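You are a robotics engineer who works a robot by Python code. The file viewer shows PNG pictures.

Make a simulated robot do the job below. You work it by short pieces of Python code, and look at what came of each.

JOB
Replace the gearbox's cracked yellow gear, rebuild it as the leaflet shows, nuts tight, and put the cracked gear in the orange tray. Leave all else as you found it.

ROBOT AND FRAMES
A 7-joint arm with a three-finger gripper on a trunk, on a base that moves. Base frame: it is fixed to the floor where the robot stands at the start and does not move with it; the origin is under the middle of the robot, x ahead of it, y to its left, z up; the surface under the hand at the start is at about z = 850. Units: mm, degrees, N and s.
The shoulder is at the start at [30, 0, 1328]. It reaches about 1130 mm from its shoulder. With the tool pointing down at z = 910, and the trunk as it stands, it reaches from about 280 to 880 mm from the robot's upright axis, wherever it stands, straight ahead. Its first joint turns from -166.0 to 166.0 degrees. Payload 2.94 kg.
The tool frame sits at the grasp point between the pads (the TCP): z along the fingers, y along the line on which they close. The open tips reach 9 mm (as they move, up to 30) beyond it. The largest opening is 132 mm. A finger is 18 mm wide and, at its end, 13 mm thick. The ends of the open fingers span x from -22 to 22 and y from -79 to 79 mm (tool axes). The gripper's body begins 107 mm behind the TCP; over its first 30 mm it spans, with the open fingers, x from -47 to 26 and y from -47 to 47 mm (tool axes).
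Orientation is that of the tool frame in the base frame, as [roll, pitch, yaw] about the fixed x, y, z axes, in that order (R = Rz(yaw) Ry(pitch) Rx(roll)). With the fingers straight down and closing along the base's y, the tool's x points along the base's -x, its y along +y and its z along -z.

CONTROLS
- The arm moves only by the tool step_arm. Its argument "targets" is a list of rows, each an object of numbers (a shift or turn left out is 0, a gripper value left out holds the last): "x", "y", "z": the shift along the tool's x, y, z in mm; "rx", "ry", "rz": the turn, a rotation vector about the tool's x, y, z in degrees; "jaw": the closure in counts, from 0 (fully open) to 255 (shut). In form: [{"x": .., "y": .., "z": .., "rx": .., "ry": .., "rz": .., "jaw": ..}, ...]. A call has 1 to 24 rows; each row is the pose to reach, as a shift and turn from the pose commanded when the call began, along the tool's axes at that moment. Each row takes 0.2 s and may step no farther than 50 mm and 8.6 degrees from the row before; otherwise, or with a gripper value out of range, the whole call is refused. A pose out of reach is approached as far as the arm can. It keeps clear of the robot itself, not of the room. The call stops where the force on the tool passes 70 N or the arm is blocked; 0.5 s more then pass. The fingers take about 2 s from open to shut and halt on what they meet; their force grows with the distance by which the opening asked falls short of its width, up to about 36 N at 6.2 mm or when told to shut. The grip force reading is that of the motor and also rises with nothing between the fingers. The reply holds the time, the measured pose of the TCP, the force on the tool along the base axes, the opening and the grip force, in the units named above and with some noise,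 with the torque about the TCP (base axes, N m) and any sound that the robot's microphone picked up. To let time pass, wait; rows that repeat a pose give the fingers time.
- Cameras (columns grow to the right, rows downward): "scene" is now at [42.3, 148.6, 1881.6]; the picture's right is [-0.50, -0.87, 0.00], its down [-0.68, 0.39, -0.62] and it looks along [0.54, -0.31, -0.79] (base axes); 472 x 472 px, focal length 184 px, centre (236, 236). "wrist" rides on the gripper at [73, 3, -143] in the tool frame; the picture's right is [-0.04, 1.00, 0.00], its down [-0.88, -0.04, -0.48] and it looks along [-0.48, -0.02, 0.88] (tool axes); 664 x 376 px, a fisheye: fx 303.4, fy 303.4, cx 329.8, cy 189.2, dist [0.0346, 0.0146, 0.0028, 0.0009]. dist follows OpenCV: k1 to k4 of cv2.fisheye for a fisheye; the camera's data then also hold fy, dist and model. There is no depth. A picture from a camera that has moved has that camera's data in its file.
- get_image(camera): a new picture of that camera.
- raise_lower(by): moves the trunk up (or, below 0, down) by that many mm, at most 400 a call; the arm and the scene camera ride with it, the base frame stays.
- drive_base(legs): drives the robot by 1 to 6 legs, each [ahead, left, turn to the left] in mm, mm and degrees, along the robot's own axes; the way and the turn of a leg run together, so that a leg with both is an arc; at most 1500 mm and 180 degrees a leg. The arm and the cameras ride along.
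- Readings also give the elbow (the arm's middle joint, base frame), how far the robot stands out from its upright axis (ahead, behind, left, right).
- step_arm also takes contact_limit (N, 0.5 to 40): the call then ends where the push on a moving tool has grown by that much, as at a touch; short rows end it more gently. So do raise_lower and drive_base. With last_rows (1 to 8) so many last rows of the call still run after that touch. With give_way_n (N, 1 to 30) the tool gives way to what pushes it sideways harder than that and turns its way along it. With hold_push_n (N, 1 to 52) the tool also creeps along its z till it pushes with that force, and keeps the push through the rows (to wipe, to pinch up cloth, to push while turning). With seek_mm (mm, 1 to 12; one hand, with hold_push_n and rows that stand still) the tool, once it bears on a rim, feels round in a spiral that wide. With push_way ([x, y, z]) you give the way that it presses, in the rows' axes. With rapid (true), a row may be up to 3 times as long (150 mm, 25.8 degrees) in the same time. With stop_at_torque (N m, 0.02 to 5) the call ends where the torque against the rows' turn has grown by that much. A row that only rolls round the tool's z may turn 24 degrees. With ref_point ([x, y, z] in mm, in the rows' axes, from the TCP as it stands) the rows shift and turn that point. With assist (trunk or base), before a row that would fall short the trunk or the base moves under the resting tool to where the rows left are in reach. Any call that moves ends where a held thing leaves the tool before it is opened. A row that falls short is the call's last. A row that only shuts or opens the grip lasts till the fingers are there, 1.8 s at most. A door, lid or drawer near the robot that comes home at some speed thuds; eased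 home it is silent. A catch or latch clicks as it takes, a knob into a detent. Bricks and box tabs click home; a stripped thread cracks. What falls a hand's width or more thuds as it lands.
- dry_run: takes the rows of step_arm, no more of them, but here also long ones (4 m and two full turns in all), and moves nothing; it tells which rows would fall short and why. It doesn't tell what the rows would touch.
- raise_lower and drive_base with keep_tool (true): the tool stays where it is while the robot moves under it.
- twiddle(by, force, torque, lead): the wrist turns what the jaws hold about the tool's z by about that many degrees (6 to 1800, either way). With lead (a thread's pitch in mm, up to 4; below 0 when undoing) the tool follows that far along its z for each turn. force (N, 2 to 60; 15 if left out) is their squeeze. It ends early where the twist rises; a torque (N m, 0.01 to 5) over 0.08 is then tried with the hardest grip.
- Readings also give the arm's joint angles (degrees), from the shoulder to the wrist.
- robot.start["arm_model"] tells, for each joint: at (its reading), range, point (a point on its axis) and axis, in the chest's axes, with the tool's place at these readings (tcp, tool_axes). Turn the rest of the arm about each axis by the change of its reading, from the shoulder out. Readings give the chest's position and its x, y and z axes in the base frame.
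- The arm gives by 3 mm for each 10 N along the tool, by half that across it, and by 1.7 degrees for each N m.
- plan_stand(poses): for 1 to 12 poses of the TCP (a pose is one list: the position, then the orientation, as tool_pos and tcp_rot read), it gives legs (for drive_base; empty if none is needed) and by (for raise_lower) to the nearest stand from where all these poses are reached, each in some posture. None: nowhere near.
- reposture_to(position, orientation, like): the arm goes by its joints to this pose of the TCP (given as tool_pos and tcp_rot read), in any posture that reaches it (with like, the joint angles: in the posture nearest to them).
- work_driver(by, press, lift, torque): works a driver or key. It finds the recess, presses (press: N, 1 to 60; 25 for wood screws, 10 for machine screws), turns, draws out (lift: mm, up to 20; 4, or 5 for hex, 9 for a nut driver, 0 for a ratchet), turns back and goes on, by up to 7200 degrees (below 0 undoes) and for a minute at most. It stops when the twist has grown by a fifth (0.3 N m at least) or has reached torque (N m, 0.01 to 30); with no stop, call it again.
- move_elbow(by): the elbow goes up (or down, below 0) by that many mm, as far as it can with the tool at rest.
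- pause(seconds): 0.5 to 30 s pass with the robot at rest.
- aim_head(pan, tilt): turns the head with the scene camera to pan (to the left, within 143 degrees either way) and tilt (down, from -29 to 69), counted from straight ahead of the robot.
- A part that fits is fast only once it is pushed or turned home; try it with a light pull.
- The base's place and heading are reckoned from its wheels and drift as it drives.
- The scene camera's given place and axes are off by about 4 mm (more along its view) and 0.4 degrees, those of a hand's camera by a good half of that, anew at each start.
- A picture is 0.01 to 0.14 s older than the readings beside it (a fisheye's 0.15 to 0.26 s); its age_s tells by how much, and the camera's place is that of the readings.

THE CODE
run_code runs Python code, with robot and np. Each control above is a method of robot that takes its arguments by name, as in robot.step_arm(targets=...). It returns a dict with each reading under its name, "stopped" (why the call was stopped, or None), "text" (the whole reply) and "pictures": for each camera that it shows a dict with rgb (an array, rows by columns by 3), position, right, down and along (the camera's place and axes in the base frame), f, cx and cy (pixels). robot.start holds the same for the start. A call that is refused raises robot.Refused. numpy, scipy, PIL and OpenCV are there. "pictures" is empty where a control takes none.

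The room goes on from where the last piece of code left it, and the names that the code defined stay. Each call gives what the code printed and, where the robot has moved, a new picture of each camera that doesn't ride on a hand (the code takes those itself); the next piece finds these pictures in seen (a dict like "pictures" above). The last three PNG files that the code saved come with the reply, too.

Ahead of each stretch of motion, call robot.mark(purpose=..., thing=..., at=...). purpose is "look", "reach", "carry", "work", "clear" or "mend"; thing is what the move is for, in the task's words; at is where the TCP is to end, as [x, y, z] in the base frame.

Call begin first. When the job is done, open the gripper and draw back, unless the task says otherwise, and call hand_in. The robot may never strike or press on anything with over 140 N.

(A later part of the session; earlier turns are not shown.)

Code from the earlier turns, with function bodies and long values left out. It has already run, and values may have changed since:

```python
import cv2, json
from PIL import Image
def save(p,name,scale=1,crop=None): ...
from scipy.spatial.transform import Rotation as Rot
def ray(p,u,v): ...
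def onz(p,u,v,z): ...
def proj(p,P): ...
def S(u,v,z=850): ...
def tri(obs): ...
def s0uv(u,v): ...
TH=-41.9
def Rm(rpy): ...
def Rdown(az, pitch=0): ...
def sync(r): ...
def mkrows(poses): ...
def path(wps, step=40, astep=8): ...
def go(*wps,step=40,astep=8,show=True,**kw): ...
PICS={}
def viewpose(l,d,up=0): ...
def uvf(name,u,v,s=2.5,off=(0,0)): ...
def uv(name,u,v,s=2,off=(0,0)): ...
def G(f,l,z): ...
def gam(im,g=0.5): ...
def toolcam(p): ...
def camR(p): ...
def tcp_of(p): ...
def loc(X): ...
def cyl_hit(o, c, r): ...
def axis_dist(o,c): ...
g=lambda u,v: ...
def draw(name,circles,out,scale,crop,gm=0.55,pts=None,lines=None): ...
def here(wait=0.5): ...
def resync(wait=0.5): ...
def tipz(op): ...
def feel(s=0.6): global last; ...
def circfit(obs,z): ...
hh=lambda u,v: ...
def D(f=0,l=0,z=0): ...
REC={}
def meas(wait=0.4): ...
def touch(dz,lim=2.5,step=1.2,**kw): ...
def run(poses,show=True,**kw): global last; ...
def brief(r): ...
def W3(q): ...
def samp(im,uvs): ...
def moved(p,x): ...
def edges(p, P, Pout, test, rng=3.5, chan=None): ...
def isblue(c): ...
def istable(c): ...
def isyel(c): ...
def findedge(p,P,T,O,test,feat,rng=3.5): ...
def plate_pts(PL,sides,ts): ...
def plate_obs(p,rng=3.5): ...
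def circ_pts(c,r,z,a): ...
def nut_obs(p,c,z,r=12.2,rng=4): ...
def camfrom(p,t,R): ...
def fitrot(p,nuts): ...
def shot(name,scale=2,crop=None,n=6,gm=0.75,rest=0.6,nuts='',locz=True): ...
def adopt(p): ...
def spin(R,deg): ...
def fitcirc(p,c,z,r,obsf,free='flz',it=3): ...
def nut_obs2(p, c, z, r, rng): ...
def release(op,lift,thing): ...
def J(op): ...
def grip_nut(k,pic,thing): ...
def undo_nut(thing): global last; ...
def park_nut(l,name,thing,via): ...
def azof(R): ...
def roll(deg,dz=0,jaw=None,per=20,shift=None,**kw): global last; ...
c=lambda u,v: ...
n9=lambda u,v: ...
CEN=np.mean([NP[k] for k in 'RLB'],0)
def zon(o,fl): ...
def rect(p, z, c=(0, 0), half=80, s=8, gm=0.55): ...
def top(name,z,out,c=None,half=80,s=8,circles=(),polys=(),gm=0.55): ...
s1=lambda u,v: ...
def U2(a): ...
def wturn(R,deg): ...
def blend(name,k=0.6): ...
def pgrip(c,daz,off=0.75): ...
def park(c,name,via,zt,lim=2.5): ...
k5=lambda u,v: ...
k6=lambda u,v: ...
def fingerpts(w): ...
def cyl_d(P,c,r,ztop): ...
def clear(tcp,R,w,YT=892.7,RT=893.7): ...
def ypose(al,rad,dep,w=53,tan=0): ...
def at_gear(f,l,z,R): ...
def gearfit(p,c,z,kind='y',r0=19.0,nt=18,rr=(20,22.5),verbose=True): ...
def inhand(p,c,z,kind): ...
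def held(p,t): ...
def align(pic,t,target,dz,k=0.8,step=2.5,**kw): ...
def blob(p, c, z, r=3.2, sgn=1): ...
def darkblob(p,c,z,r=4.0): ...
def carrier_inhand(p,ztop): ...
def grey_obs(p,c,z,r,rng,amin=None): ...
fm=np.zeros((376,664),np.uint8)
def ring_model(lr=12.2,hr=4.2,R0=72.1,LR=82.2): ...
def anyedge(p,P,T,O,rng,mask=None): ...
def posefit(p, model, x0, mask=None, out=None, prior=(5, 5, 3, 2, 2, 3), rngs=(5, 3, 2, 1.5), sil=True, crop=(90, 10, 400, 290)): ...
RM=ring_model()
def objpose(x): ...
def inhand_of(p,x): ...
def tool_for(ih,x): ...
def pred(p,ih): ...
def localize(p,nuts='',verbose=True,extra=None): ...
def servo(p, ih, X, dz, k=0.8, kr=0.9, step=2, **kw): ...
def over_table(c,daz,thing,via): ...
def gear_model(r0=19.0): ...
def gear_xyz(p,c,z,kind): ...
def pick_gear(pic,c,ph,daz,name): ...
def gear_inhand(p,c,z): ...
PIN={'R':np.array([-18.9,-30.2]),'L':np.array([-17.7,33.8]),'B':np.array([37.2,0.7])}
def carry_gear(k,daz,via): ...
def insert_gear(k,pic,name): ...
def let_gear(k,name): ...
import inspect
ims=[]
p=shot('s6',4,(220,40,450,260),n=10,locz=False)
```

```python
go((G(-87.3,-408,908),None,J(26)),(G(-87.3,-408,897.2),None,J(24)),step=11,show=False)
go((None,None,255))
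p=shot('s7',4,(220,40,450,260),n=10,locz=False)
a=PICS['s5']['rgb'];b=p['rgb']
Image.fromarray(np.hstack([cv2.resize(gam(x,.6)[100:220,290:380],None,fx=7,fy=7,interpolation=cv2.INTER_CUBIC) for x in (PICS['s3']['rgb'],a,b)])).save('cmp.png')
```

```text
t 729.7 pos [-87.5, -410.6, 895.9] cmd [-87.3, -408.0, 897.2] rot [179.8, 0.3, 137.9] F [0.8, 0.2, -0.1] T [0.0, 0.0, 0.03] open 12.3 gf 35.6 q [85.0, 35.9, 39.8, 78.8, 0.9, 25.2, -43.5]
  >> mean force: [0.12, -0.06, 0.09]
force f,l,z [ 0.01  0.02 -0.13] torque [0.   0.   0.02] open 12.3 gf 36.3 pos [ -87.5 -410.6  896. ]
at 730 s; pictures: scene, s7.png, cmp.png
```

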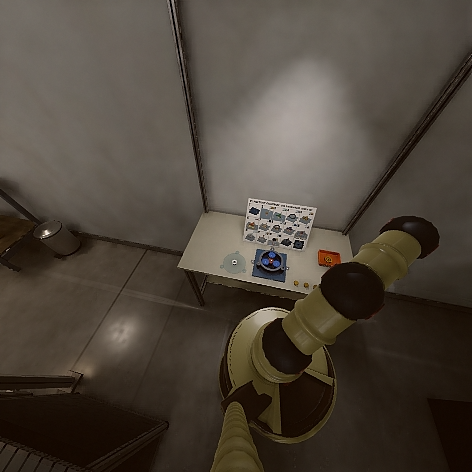

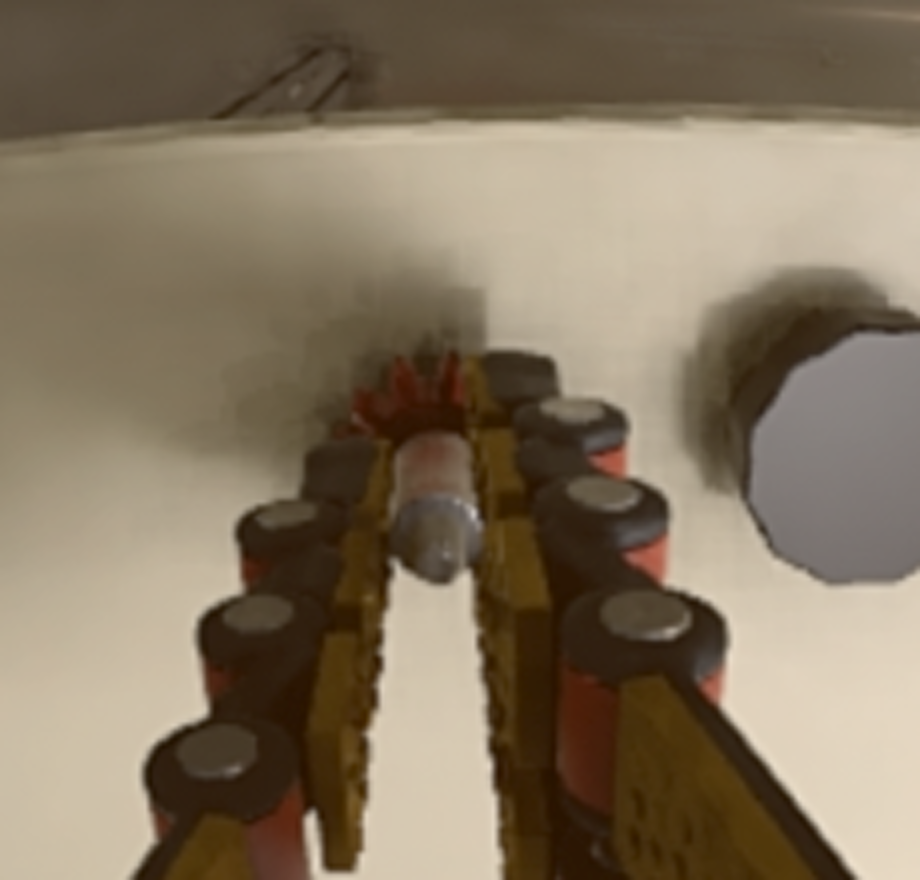

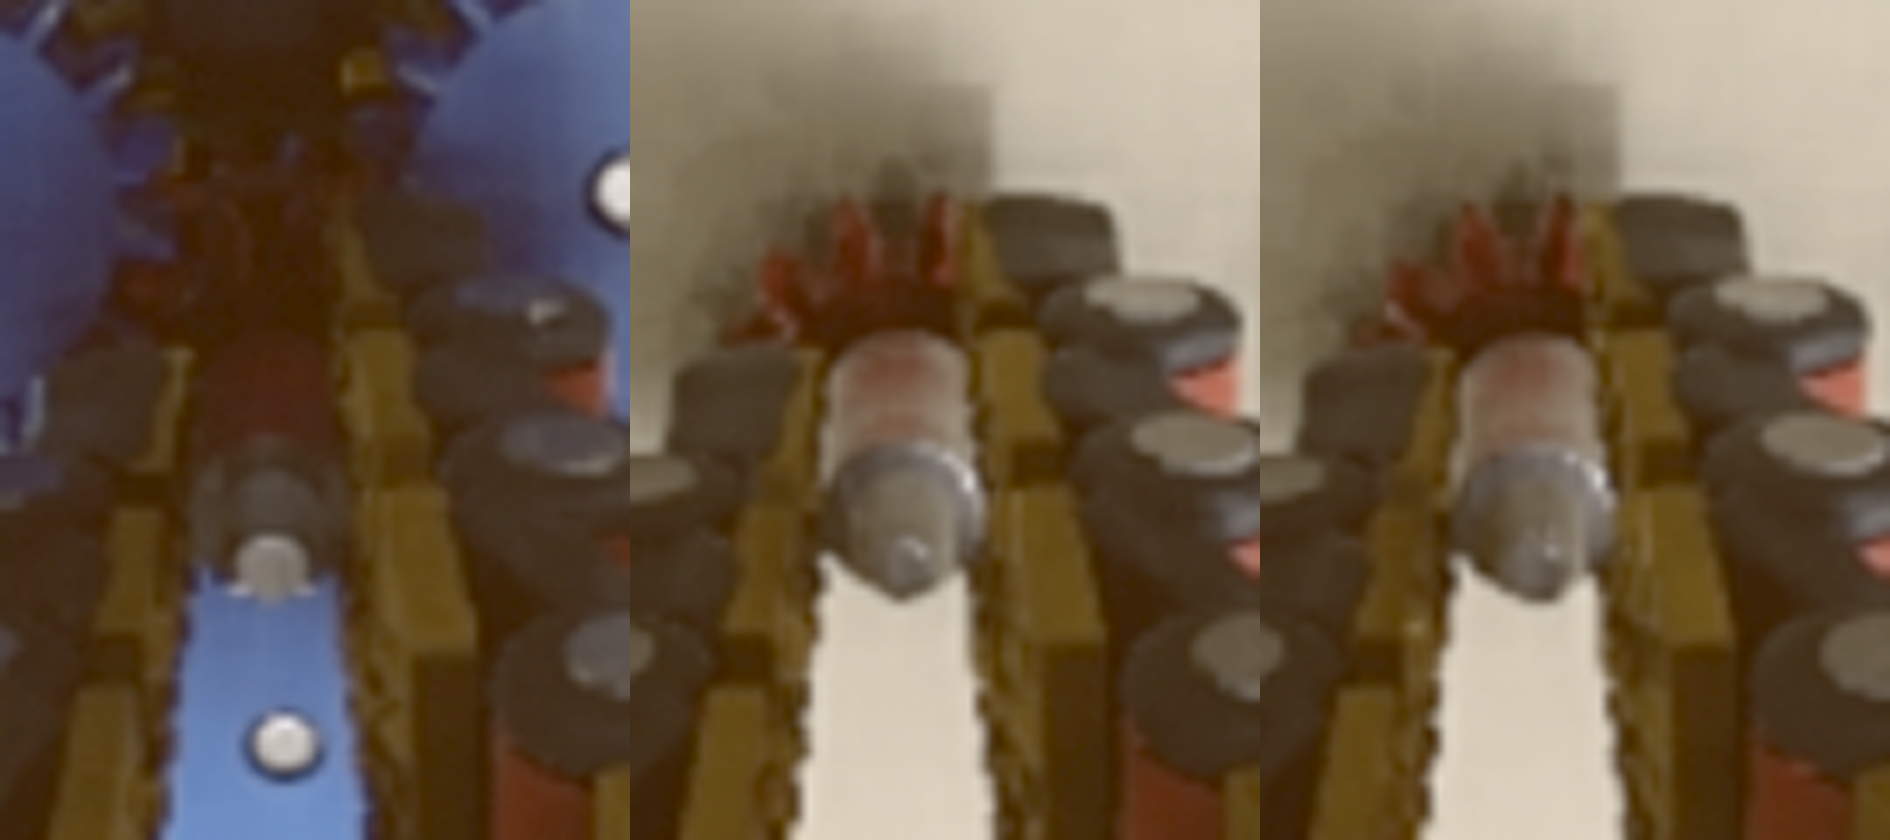

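```python
robot.mark(purpose='carry',thing='red sun gear',at=G(-0.2,1,949).round().tolist())
Rt=Rdown(TH-3.5)
go((G(-86,-408,925),None,None,15),(G(-75,-350,975),None),(G(-30,-140,995),Rt),(G(-0.2,0,990),None),(G(-0.2,1,966),None,None,12),step=42)
p=shot('s8',5,(250,60,420,240),n=12,gm=0.5)
```

```text
t 734.2 pos [1.6, 0.2, 965.2] cmd [-0.2, 1.0, 966.0] rot [179.9, 0.2, 134.7] F [0.9, -0.3, -0.3] T [0.0, 0.0, 0.02] open 12.3 gf 36.0 q [40.4, 21.6, 42.1, 92.0, 0.4, 23.9, 4.9]
force f,l,z [ 0.38 -0.05 -0.45] torque [-0.01  0.   -0.02] open 12.3 gf 36.2 pos [  1.4  -0.2 965. ]
  loc: corr [-1.24 -1.02  1.15 -0.02  0.01  0.05] n [15 13 43 44] med 0.1 TCP [  0.18  -1.23 966.16] cmd [ -0.2   1.  966. ]
at 735 s; pictures: scene, s8.png
```

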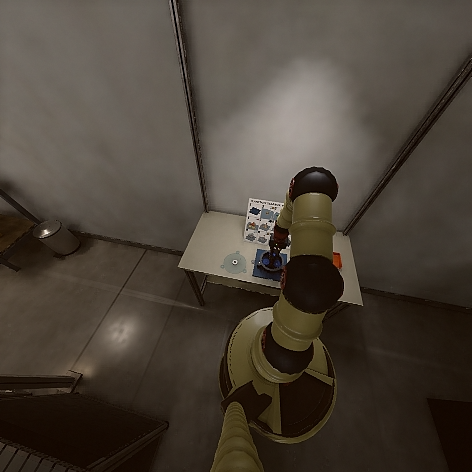

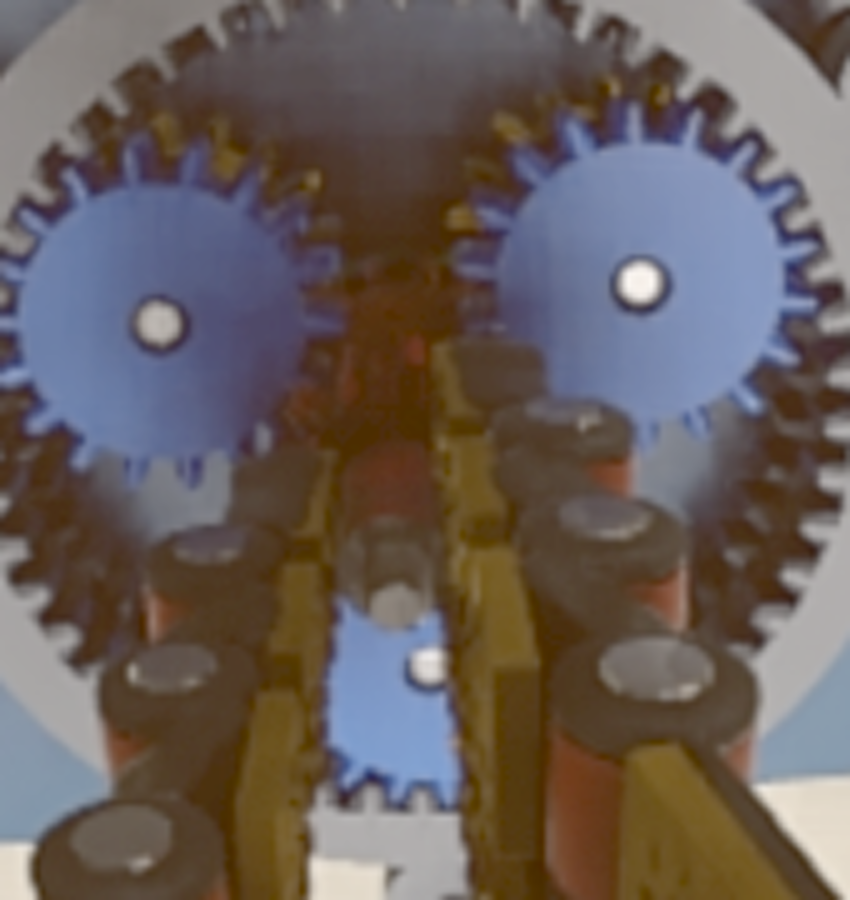

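```python
def shiftof(a,b,box,S=8):
    x0,y0,x1,y1=box
    A=cv2.resize(a.astype(np.float32)**.6,None,fx=S,fy=S,interpolation=cv2.INTER_CUBIC); B=cv2.resize(b.astype(np.float32)**.6,None,fx=S,fy=S,interpolation=cv2.INTER_CUBIC)
    T=A[y0*S:y1*S,x0*S:x1*S]; W=B[(y0-4)*S:(y1+4)*S,(x0-4)*S:(x1+4)*S]
    m=cv2.matchTemplate(W,T,cv2.TM_CCOEFF_NORMED); _,mx,_,l=cv2.minMaxLoc(m)
    return np.array(l)/S-4,round(mx,2)
for nm,box in dict(t1=(317,126,326,138),t2=(329,126,336,137),t3=(305,133,315,146),base=(321,144,336,154),shoulder=(321,161,339,171),tip=(322,178,337,189),thumb=(294,147,310,160),fing=(340,124,356,136)).items():
    print(nm,shiftof(PICS['s5']['rgb'],PICS['s7']['rgb'],box))
print('tip s3->s8',shiftof(PICS['s3']['rgb'],PICS['s8']['rgb'],(322,173,336,184)),'s4->s8',shiftof(PICS['s4']['rgb'],PICS['s8']['rgb'],(322,173,336,184)))
Image.fromarray(np.hstack([cv2.resize(gam(np.clip(PICS[x]['rgb']*2.,0,255).astype(np.uint8),.6)[110:200,295:365],None,fx=9,fy=9,interpolation=cv2.INTER_CUBIC) for x in ('s3','s4','s8')])).save('cmp.png')
for n in ('s1','s2'):
    for k in 'RLB': print(n,k,gear_xyz(PICS[n],PIN[k],914.5,'b'))
```

```text
t1 (array([-0.875,  0.375]), 0.94)
t2 (array([-0.5,  0. ]), 0.88)
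t3 (array([-0.625,  1.125]), 0.94)
base (array([0.125, 0.5  ]), 0.99)
shoulder (array([-0.125,  0.   ]), 0.96)
tip (array([0.25 , 0.375]), 0.98)
thumb (array([0.125, 0.   ]), 0.99)
fing (array([-0.375,  0.   ]), 1.0)
tip s3->s8 (array([0.75, 0.25]), 0.83) s4->s8 (array([0.375, 0.625]), 0.93)
s1 R (array([-18.78, -30.47, 915.12]), np.float64(-1.0), 50, np.float64(0.14))
s1 L (array([-18.16,  33.57, 914.37]), np.float64(0.2), 53, np.float64(0.12))
s1 B (array([ 36.9 ,   1.1 , 915.35]), np.float64(-0.8), 54, np.float64(0.09))
s2 R (array([-18.78, -30.6 , 914.88]), np.float64(-1.4), 40, np.float64(0.09))
s2 L (array([-18.22,  33.55, 914.69]), np.float64(0.9), 34, np.float64(0.09))
s2 B (array([ 36.78,   0.98, 915.33]), np.float64(-0.9), 46, np.float64(0.12))
at 735 s; pictures: cmp.png
```

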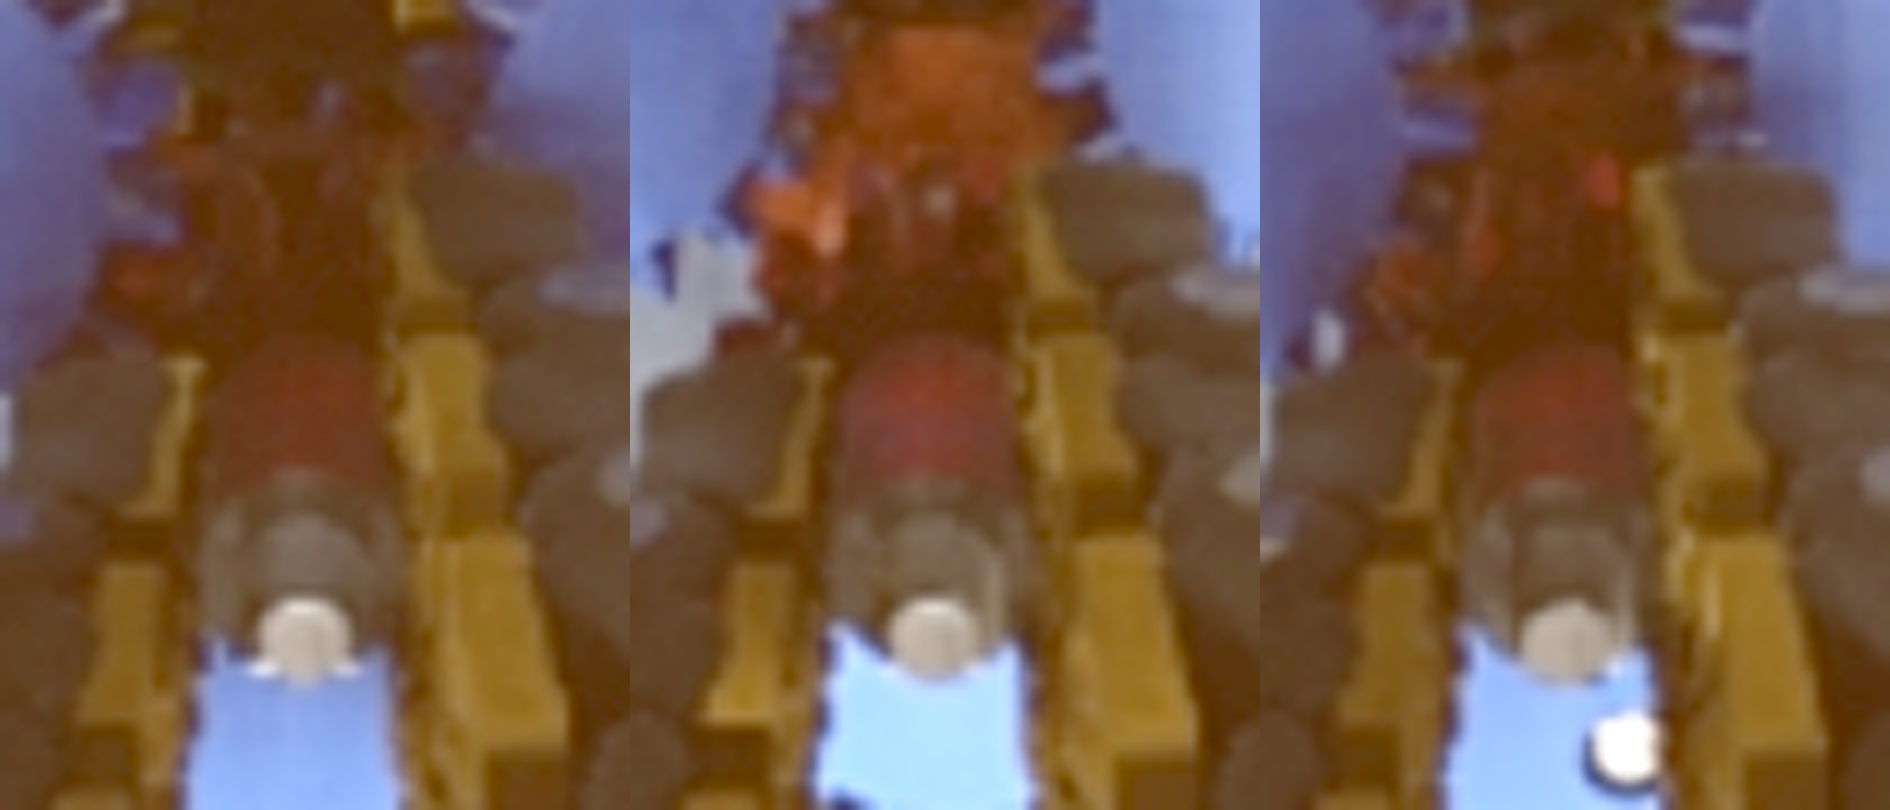

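```python
go((D(-0.45,1.9,-1.6),None),(D(-0.45,1.9,-3.6),None),step=2.5)
p=shot('s9',0,n=10)
```

```text
t 735.6 pos [-0.6, 1.2, 960.5] cmd [-0.7, 2.9, 962.4] rot [179.9, 0.2, 134.7] F [-0.5, 0.1, -0.7] T [0.01, 0.01, -0.03] open 12.3 gf 36.4 q [40.0, 21.8, 42.4, 92.0, 0.3, 23.3, 5.3]
force f,l,z [ 0.28  0.18 -0.15] torque [ 0.02 -0.01  0.02] open 12.3 gf 35.7 pos [ -0.2   0.9 960.7]
  loc: corr [-1.68  0.88  1.21  0.   -0.01  0.07] n [14 14 45 44] med 0.08 TCP [ -1.89   1.86 961.92] cmd [ -0.65   2.9  962.4 ]
at 736 s; pictures: scene
```

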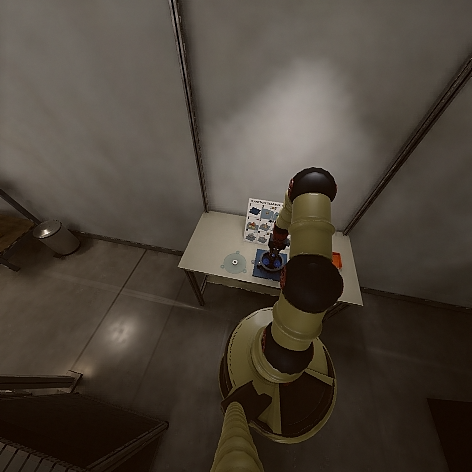

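```python
go((D(1.2,-0.7,-0.3),None),(D(1.2,-0.7,-2.3),None),step=1.2,contact_limit=3)
p=shot('s10',0,n=10)
```

```text
t 737.4 pos [-0.8, 1.2, 959.2] cmd [0.5, 2.2, 960.1] rot [179.9, 0.2, 134.7] F [0.1, 0.2, -0.1] T [0.01, -0.01, 0.02] open 12.3 gf 35.6 q [40.2, 22.2, 42.5, 91.8, 0.4, 23.1, 5.1]
force f,l,z [-0.14 -0.07 -0.52] torque [0. 0. 0.] open 12.3 gf 36.4 pos [ -0.6   1.2 959.2]
  loc: corr [-0.52 -0.58 -0.25 -0.02 -0.    0.06] n [14 14 43 44] med 0.09 TCP [ -1.12   0.63 958.97] cmd [  0.55   2.2  960.1 ]
at 738 s; pictures: scene
```

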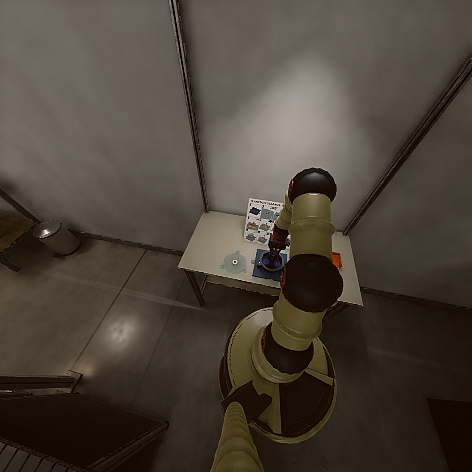

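```python
go((D(0.6,0.3,-0.3),None),(D(0.6,0.3,-12.5),None),step=1.2,contact_limit=3)
p=shot('s11',5,(250,60,420,240),n=10,gm=0.5)
```

```text
t 740.8 pos [0.6, 1.5, 949.3] cmd [1.1, 2.5, 949.3] rot [179.9, 0.1, 134.7] F [-0.9, -0.2, -0.3] T [-0.03, 0.04, 0.01] open 12.3 gf 35.8 q [40.1, 23.3, 42.8, 91.0, 0.3, 22.5, 5.3]
  >> stopped in row 11: the force on the tool changed by as much as was asked; the commanded pose now lies on the row's line, as far along as the tool got
force f,l,z [-0.85 -1.52 -0.55] torque [-0.06  0.05  0.  ] open 12.3 gf 36.0 pos [  0.6   1.5 949.3]
  loc: corr [-1.37 -0.42  0.15 -0.05 -0.02  0.05] n [14 14 43 44] med 0.09 TCP [ -0.59   1.12 949.52] cmd [  1.15   2.5  949.3 ]
at 741 s; pictures: scene, s11.png
```

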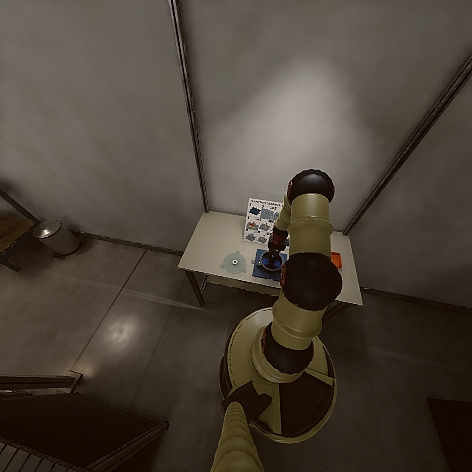

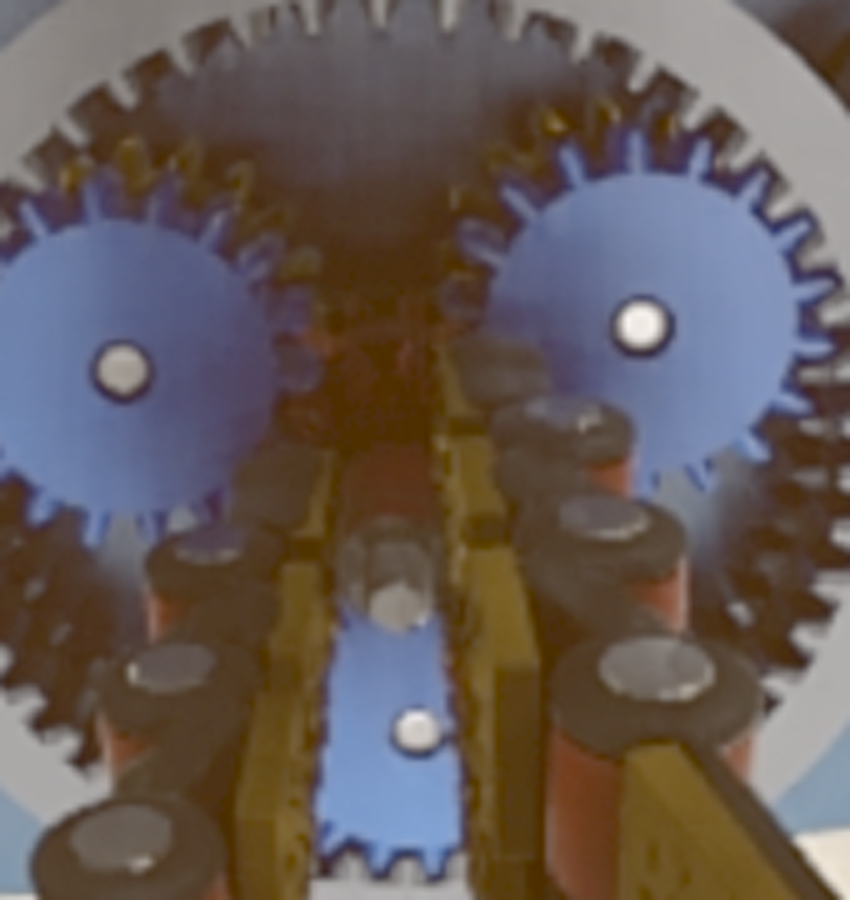

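```python
robot.mark(purpose='clear',thing='red sun gear',at=G(2,3,984).round().tolist())
go((D(-0.3,-0.4,0),None,J(30)),show=False); go((D(z=18),None,J(36)),(D(z=35),Rdown(TH),J(46)),step=18,show=False)
p=shot('s12',0,n=12)
Image.fromarray(np.hstack([top(n,914.5,None,half=66,s=7) for n in ('s1','s12')])).save('cmp.png')
for k in 'RLB': print(k,gear_xyz(p,PIN[k],914.5,'b'))
Image.fromarray(np.hstack([top(n,946.5,None,half=25,s=16,circles=[(CEN,4)]) for n in ('s1','s12')])).save('cmp2.png')
```

```text
force f,l,z [-0.01 -0.09  0.11] torque [-0.   -0.01  0.03] open 46.3 gf 0.1 pos [  0.3   2.  985.3]
  loc: corr [-0.82 -0.13 -0.09  0.03  0.03  0.11] n [ 2 26 32 37] med 0.1 TCP [ -0.61   2.05 985.15] cmd [  0.85   2.1  984.3 ]
R (array([-18.79, -30.53, 914.73]), np.float64(-0.7), 51, np.float64(0.09))
L (array([-17.78,  33.78, 914.78]), np.float64(-0.1), 44, np.float64(0.1))
B (array([ 37.1 ,   0.81, 915.18]), np.float64(-0.3), 54, np.float64(0.07))
at 744 s; pictures: scene, cmp.png, cmp2.png
```

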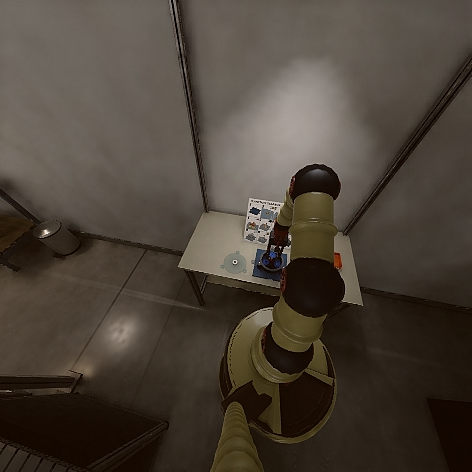

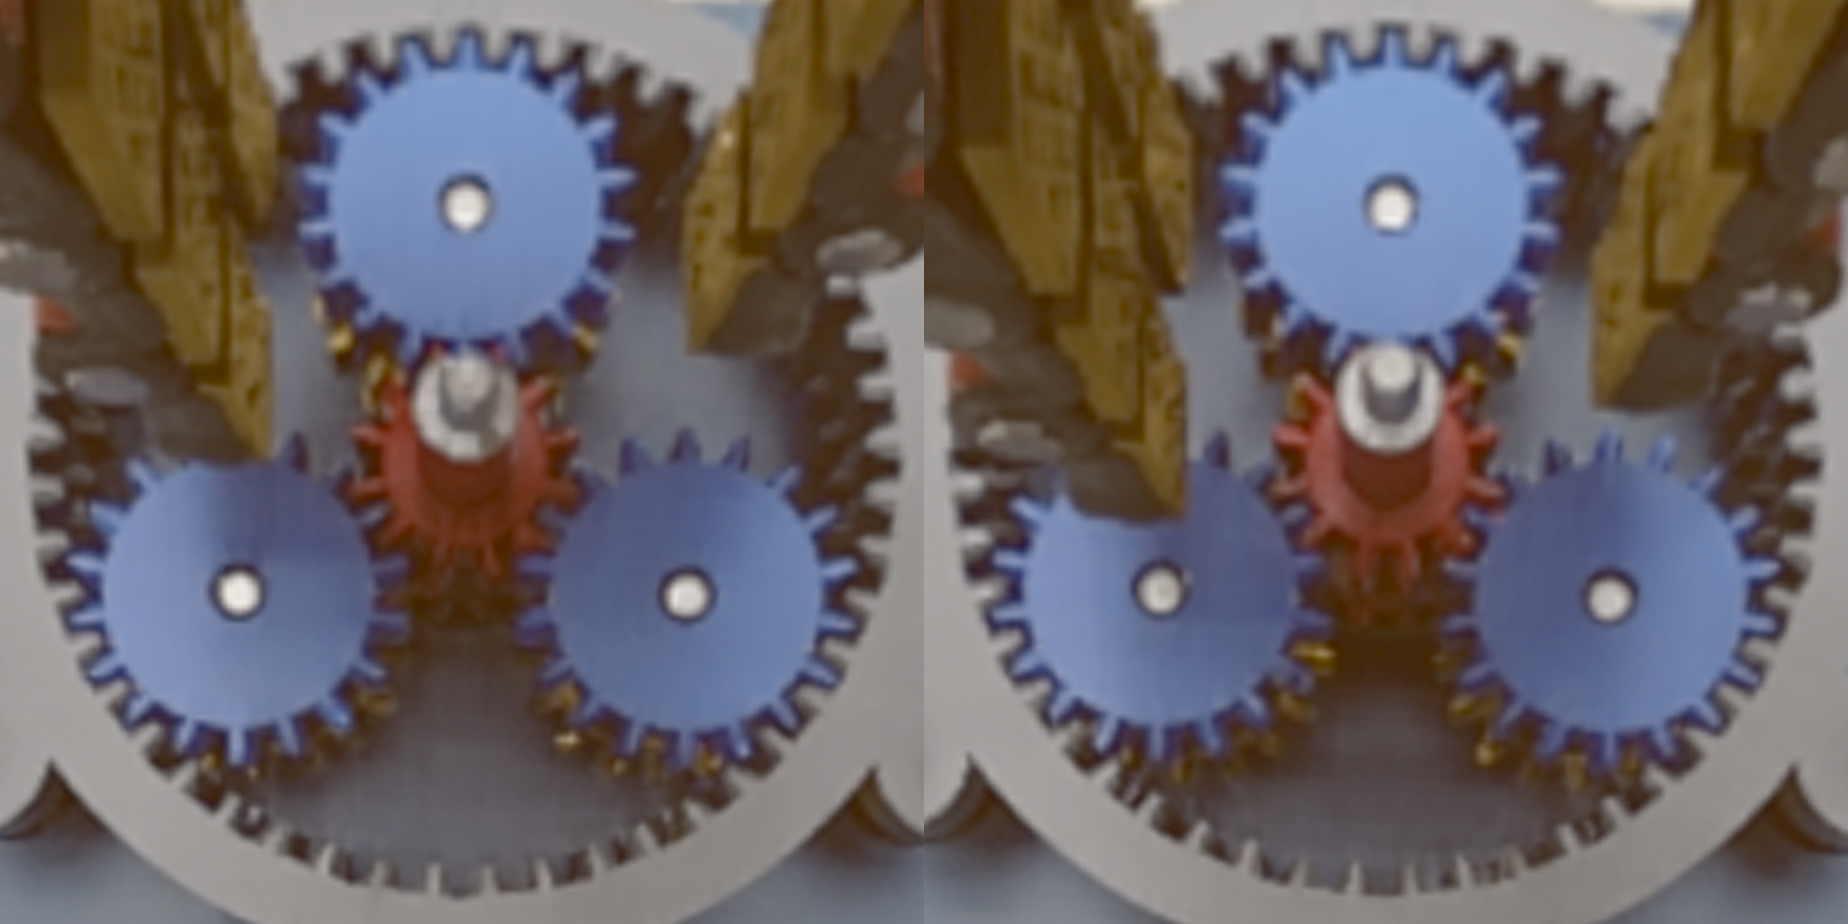

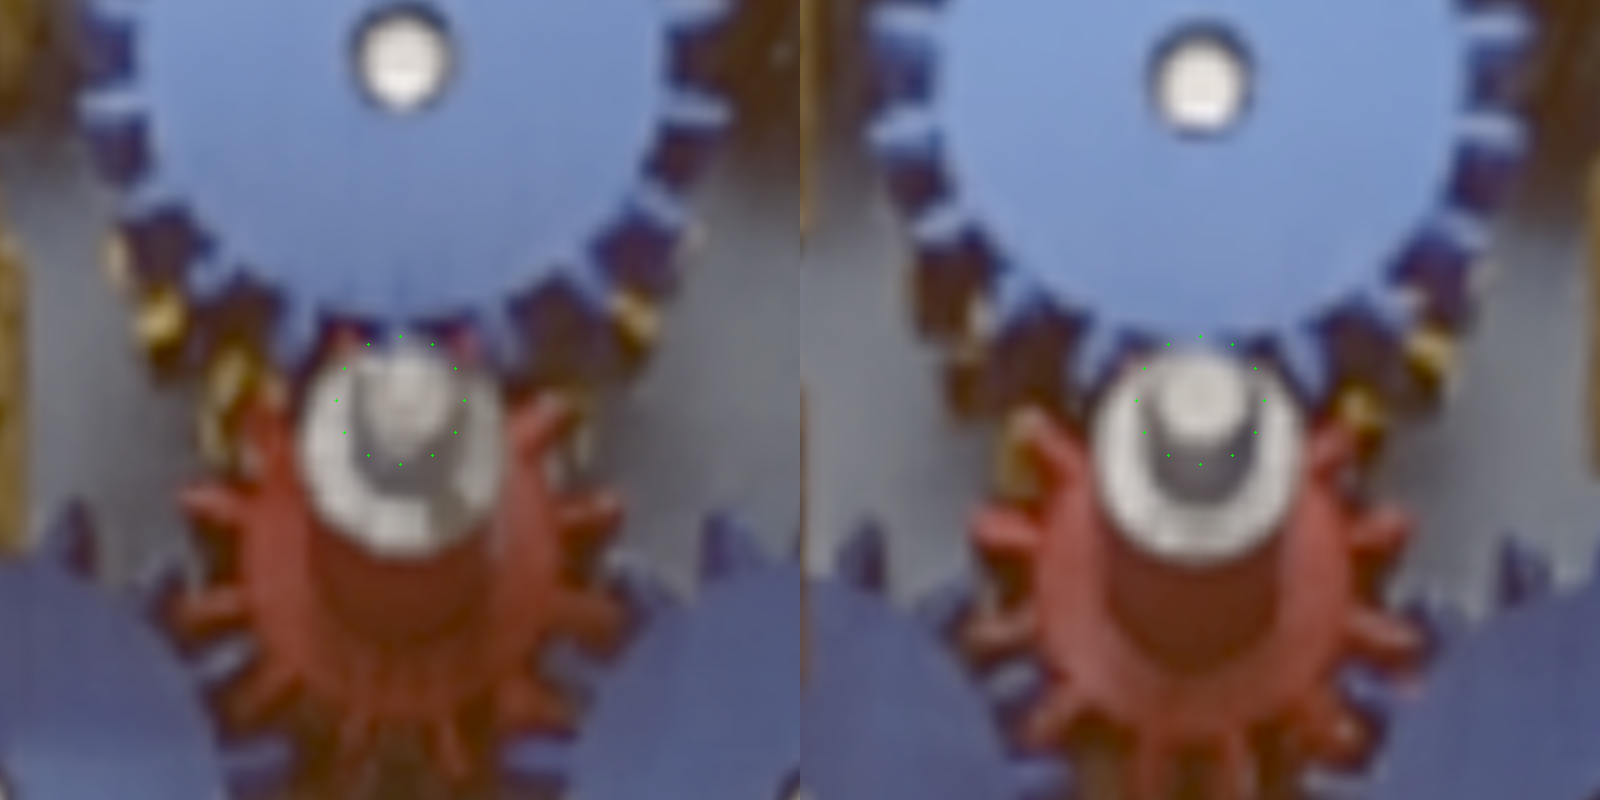

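```python
robot.mark(purpose='reach',thing='clear cover',at=G(-34,224,886).round().tolist())
go((G(-8,70,988),None),(G(-30,200,965),None),(G(-34.5,224,935),None),(G(-34.5,224,912),None,None,12),step=42)
p=shot('c6',2,None,n=12,locz=True)
top('c6',854,'top.png',c=np.array([-33.5,224.9]),half=105,s=5,circles=[((-33.8,224.9),72.1)])
```

```text
t 746.9 pos [-33.5, 221.8, 911.7] cmd [-34.5, 224.0, 912.0] rot [180.0, 0.4, 138.1] F [-0.3, 0.5, -0.3] T [-0.0, 0.05, -0.02] open 46.3 gf 0.2 q [15.7, 29.6, 42.6, 85.7, -0.2, 21.6, 26.7]
force f,l,z [-0.11 -0.02 -0.18] torque [-0.03  0.01  0.  ] open 46.3 gf 0.0 pos [-33.6 222.1 912.1]
  loc: corr [ 0.69  4.74  0.72 -0.01 -0.03  0.03] n [28 12  0  2] med 0.13 TCP [-32.89 226.94 912.85] cmd [-34.5 224.  912. ]
at 748 s; pictures: scene, c6.png, top.png
```

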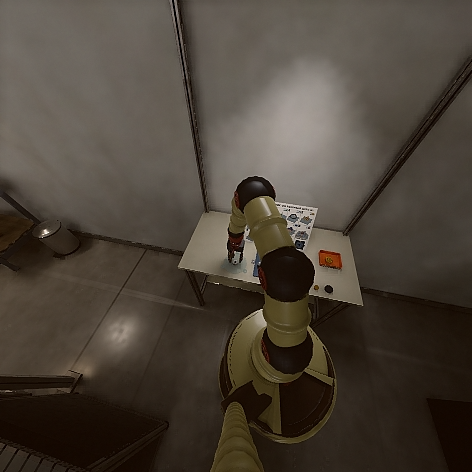

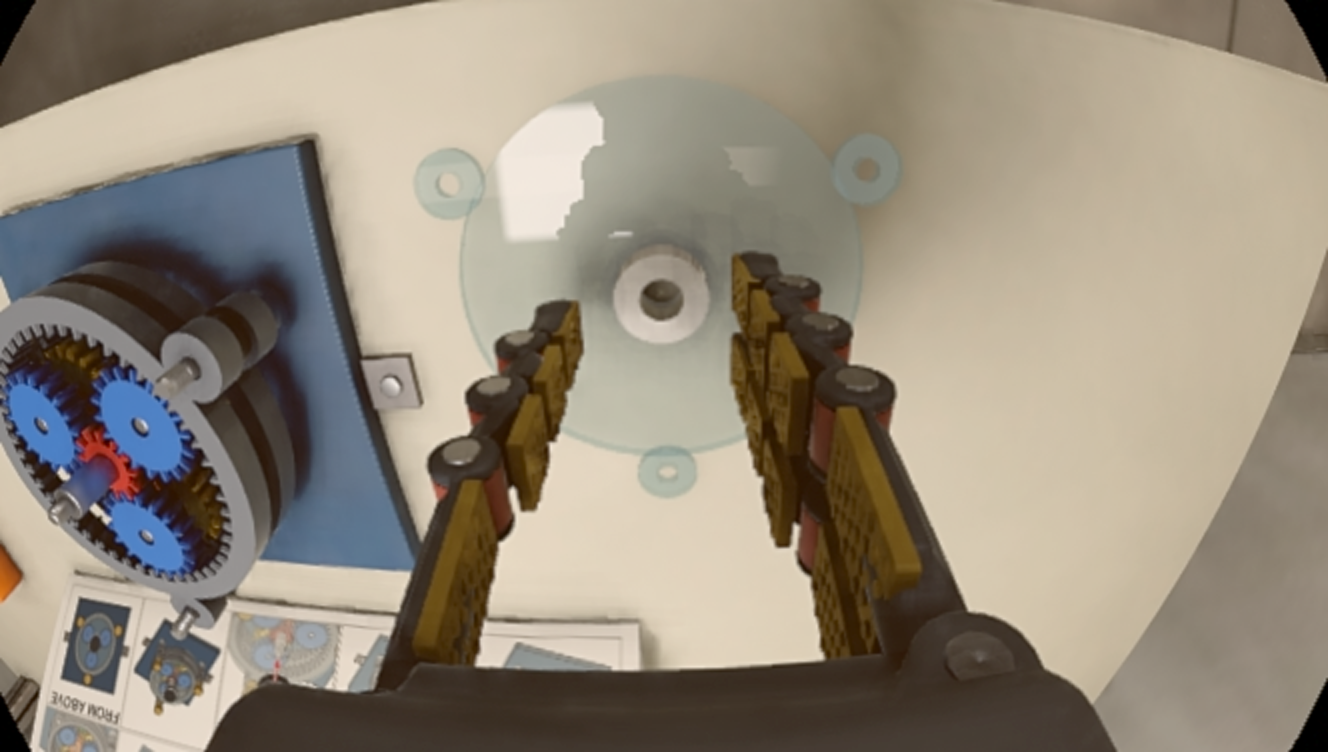

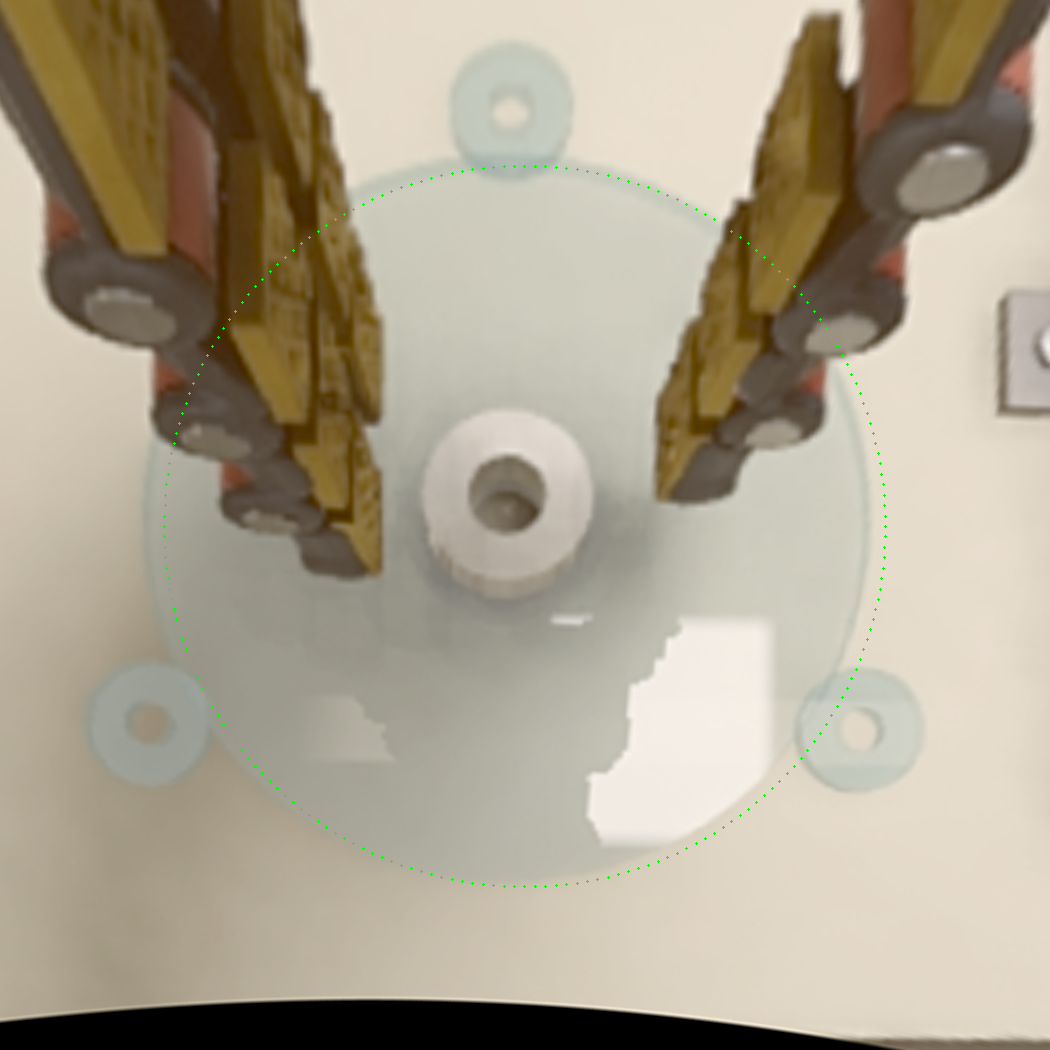

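```python
go((G(-34.5,224.8,898),None,J(42)),(G(-34.5,224.8,886.3),None,J(40)),step=13,show=False)
go((None,None,255))
p=shot('c7',2,None,n=12,locz=False)
def cmask(p): return None
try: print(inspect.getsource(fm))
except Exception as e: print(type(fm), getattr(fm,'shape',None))
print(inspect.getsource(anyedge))
for n,x0 in (('c3',(0.43,1.54,919.5,0,0,-0.4)),('c5',(-33.8,224.9,854,0,0,-0.4)),('c7',(-33.8,224.9,854,0,0,-0.4))):
    q=PICS[n]; x=posefit(q,RM,np.array(x0,float),mask=fm,out='f_%s.png'%n,crop=(130,10,530,320)); print(n,'inhand',inhand_of(q,x)[0].round(2),Rot.from_matrix(inhand_of(q,x)[1]@np.diag([-1,1,-1])).as_rotvec(degrees=True).round(2))
```

```text
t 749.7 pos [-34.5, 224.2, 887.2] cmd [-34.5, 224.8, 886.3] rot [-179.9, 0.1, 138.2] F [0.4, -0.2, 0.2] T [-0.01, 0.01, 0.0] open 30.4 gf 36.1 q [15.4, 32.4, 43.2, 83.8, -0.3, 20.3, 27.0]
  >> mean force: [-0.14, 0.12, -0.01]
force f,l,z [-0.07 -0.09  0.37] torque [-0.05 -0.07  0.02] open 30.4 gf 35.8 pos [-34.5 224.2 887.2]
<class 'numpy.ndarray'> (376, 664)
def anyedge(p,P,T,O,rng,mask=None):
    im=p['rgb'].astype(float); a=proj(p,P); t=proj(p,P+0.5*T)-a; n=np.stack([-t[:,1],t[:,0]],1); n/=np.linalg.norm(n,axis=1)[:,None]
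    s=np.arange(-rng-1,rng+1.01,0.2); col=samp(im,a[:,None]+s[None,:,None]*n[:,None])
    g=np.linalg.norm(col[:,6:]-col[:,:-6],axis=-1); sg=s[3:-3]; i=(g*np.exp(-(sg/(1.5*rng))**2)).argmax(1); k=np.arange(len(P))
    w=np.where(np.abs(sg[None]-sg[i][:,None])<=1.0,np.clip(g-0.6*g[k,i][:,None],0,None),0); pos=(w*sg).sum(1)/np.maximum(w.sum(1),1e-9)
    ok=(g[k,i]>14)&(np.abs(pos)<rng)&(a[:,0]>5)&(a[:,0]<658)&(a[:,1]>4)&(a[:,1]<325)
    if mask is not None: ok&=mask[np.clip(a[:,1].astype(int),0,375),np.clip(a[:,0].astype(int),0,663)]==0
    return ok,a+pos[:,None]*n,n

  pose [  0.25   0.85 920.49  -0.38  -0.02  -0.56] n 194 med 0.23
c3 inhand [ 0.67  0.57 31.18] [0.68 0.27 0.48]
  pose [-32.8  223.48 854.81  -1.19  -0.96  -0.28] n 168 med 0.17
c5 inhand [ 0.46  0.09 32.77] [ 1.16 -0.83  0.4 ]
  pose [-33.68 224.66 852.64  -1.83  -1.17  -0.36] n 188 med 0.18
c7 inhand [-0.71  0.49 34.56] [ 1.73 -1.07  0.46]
at 750 s; pictures: scene, f_c3.png, f_c5.png, f_c7.png
```

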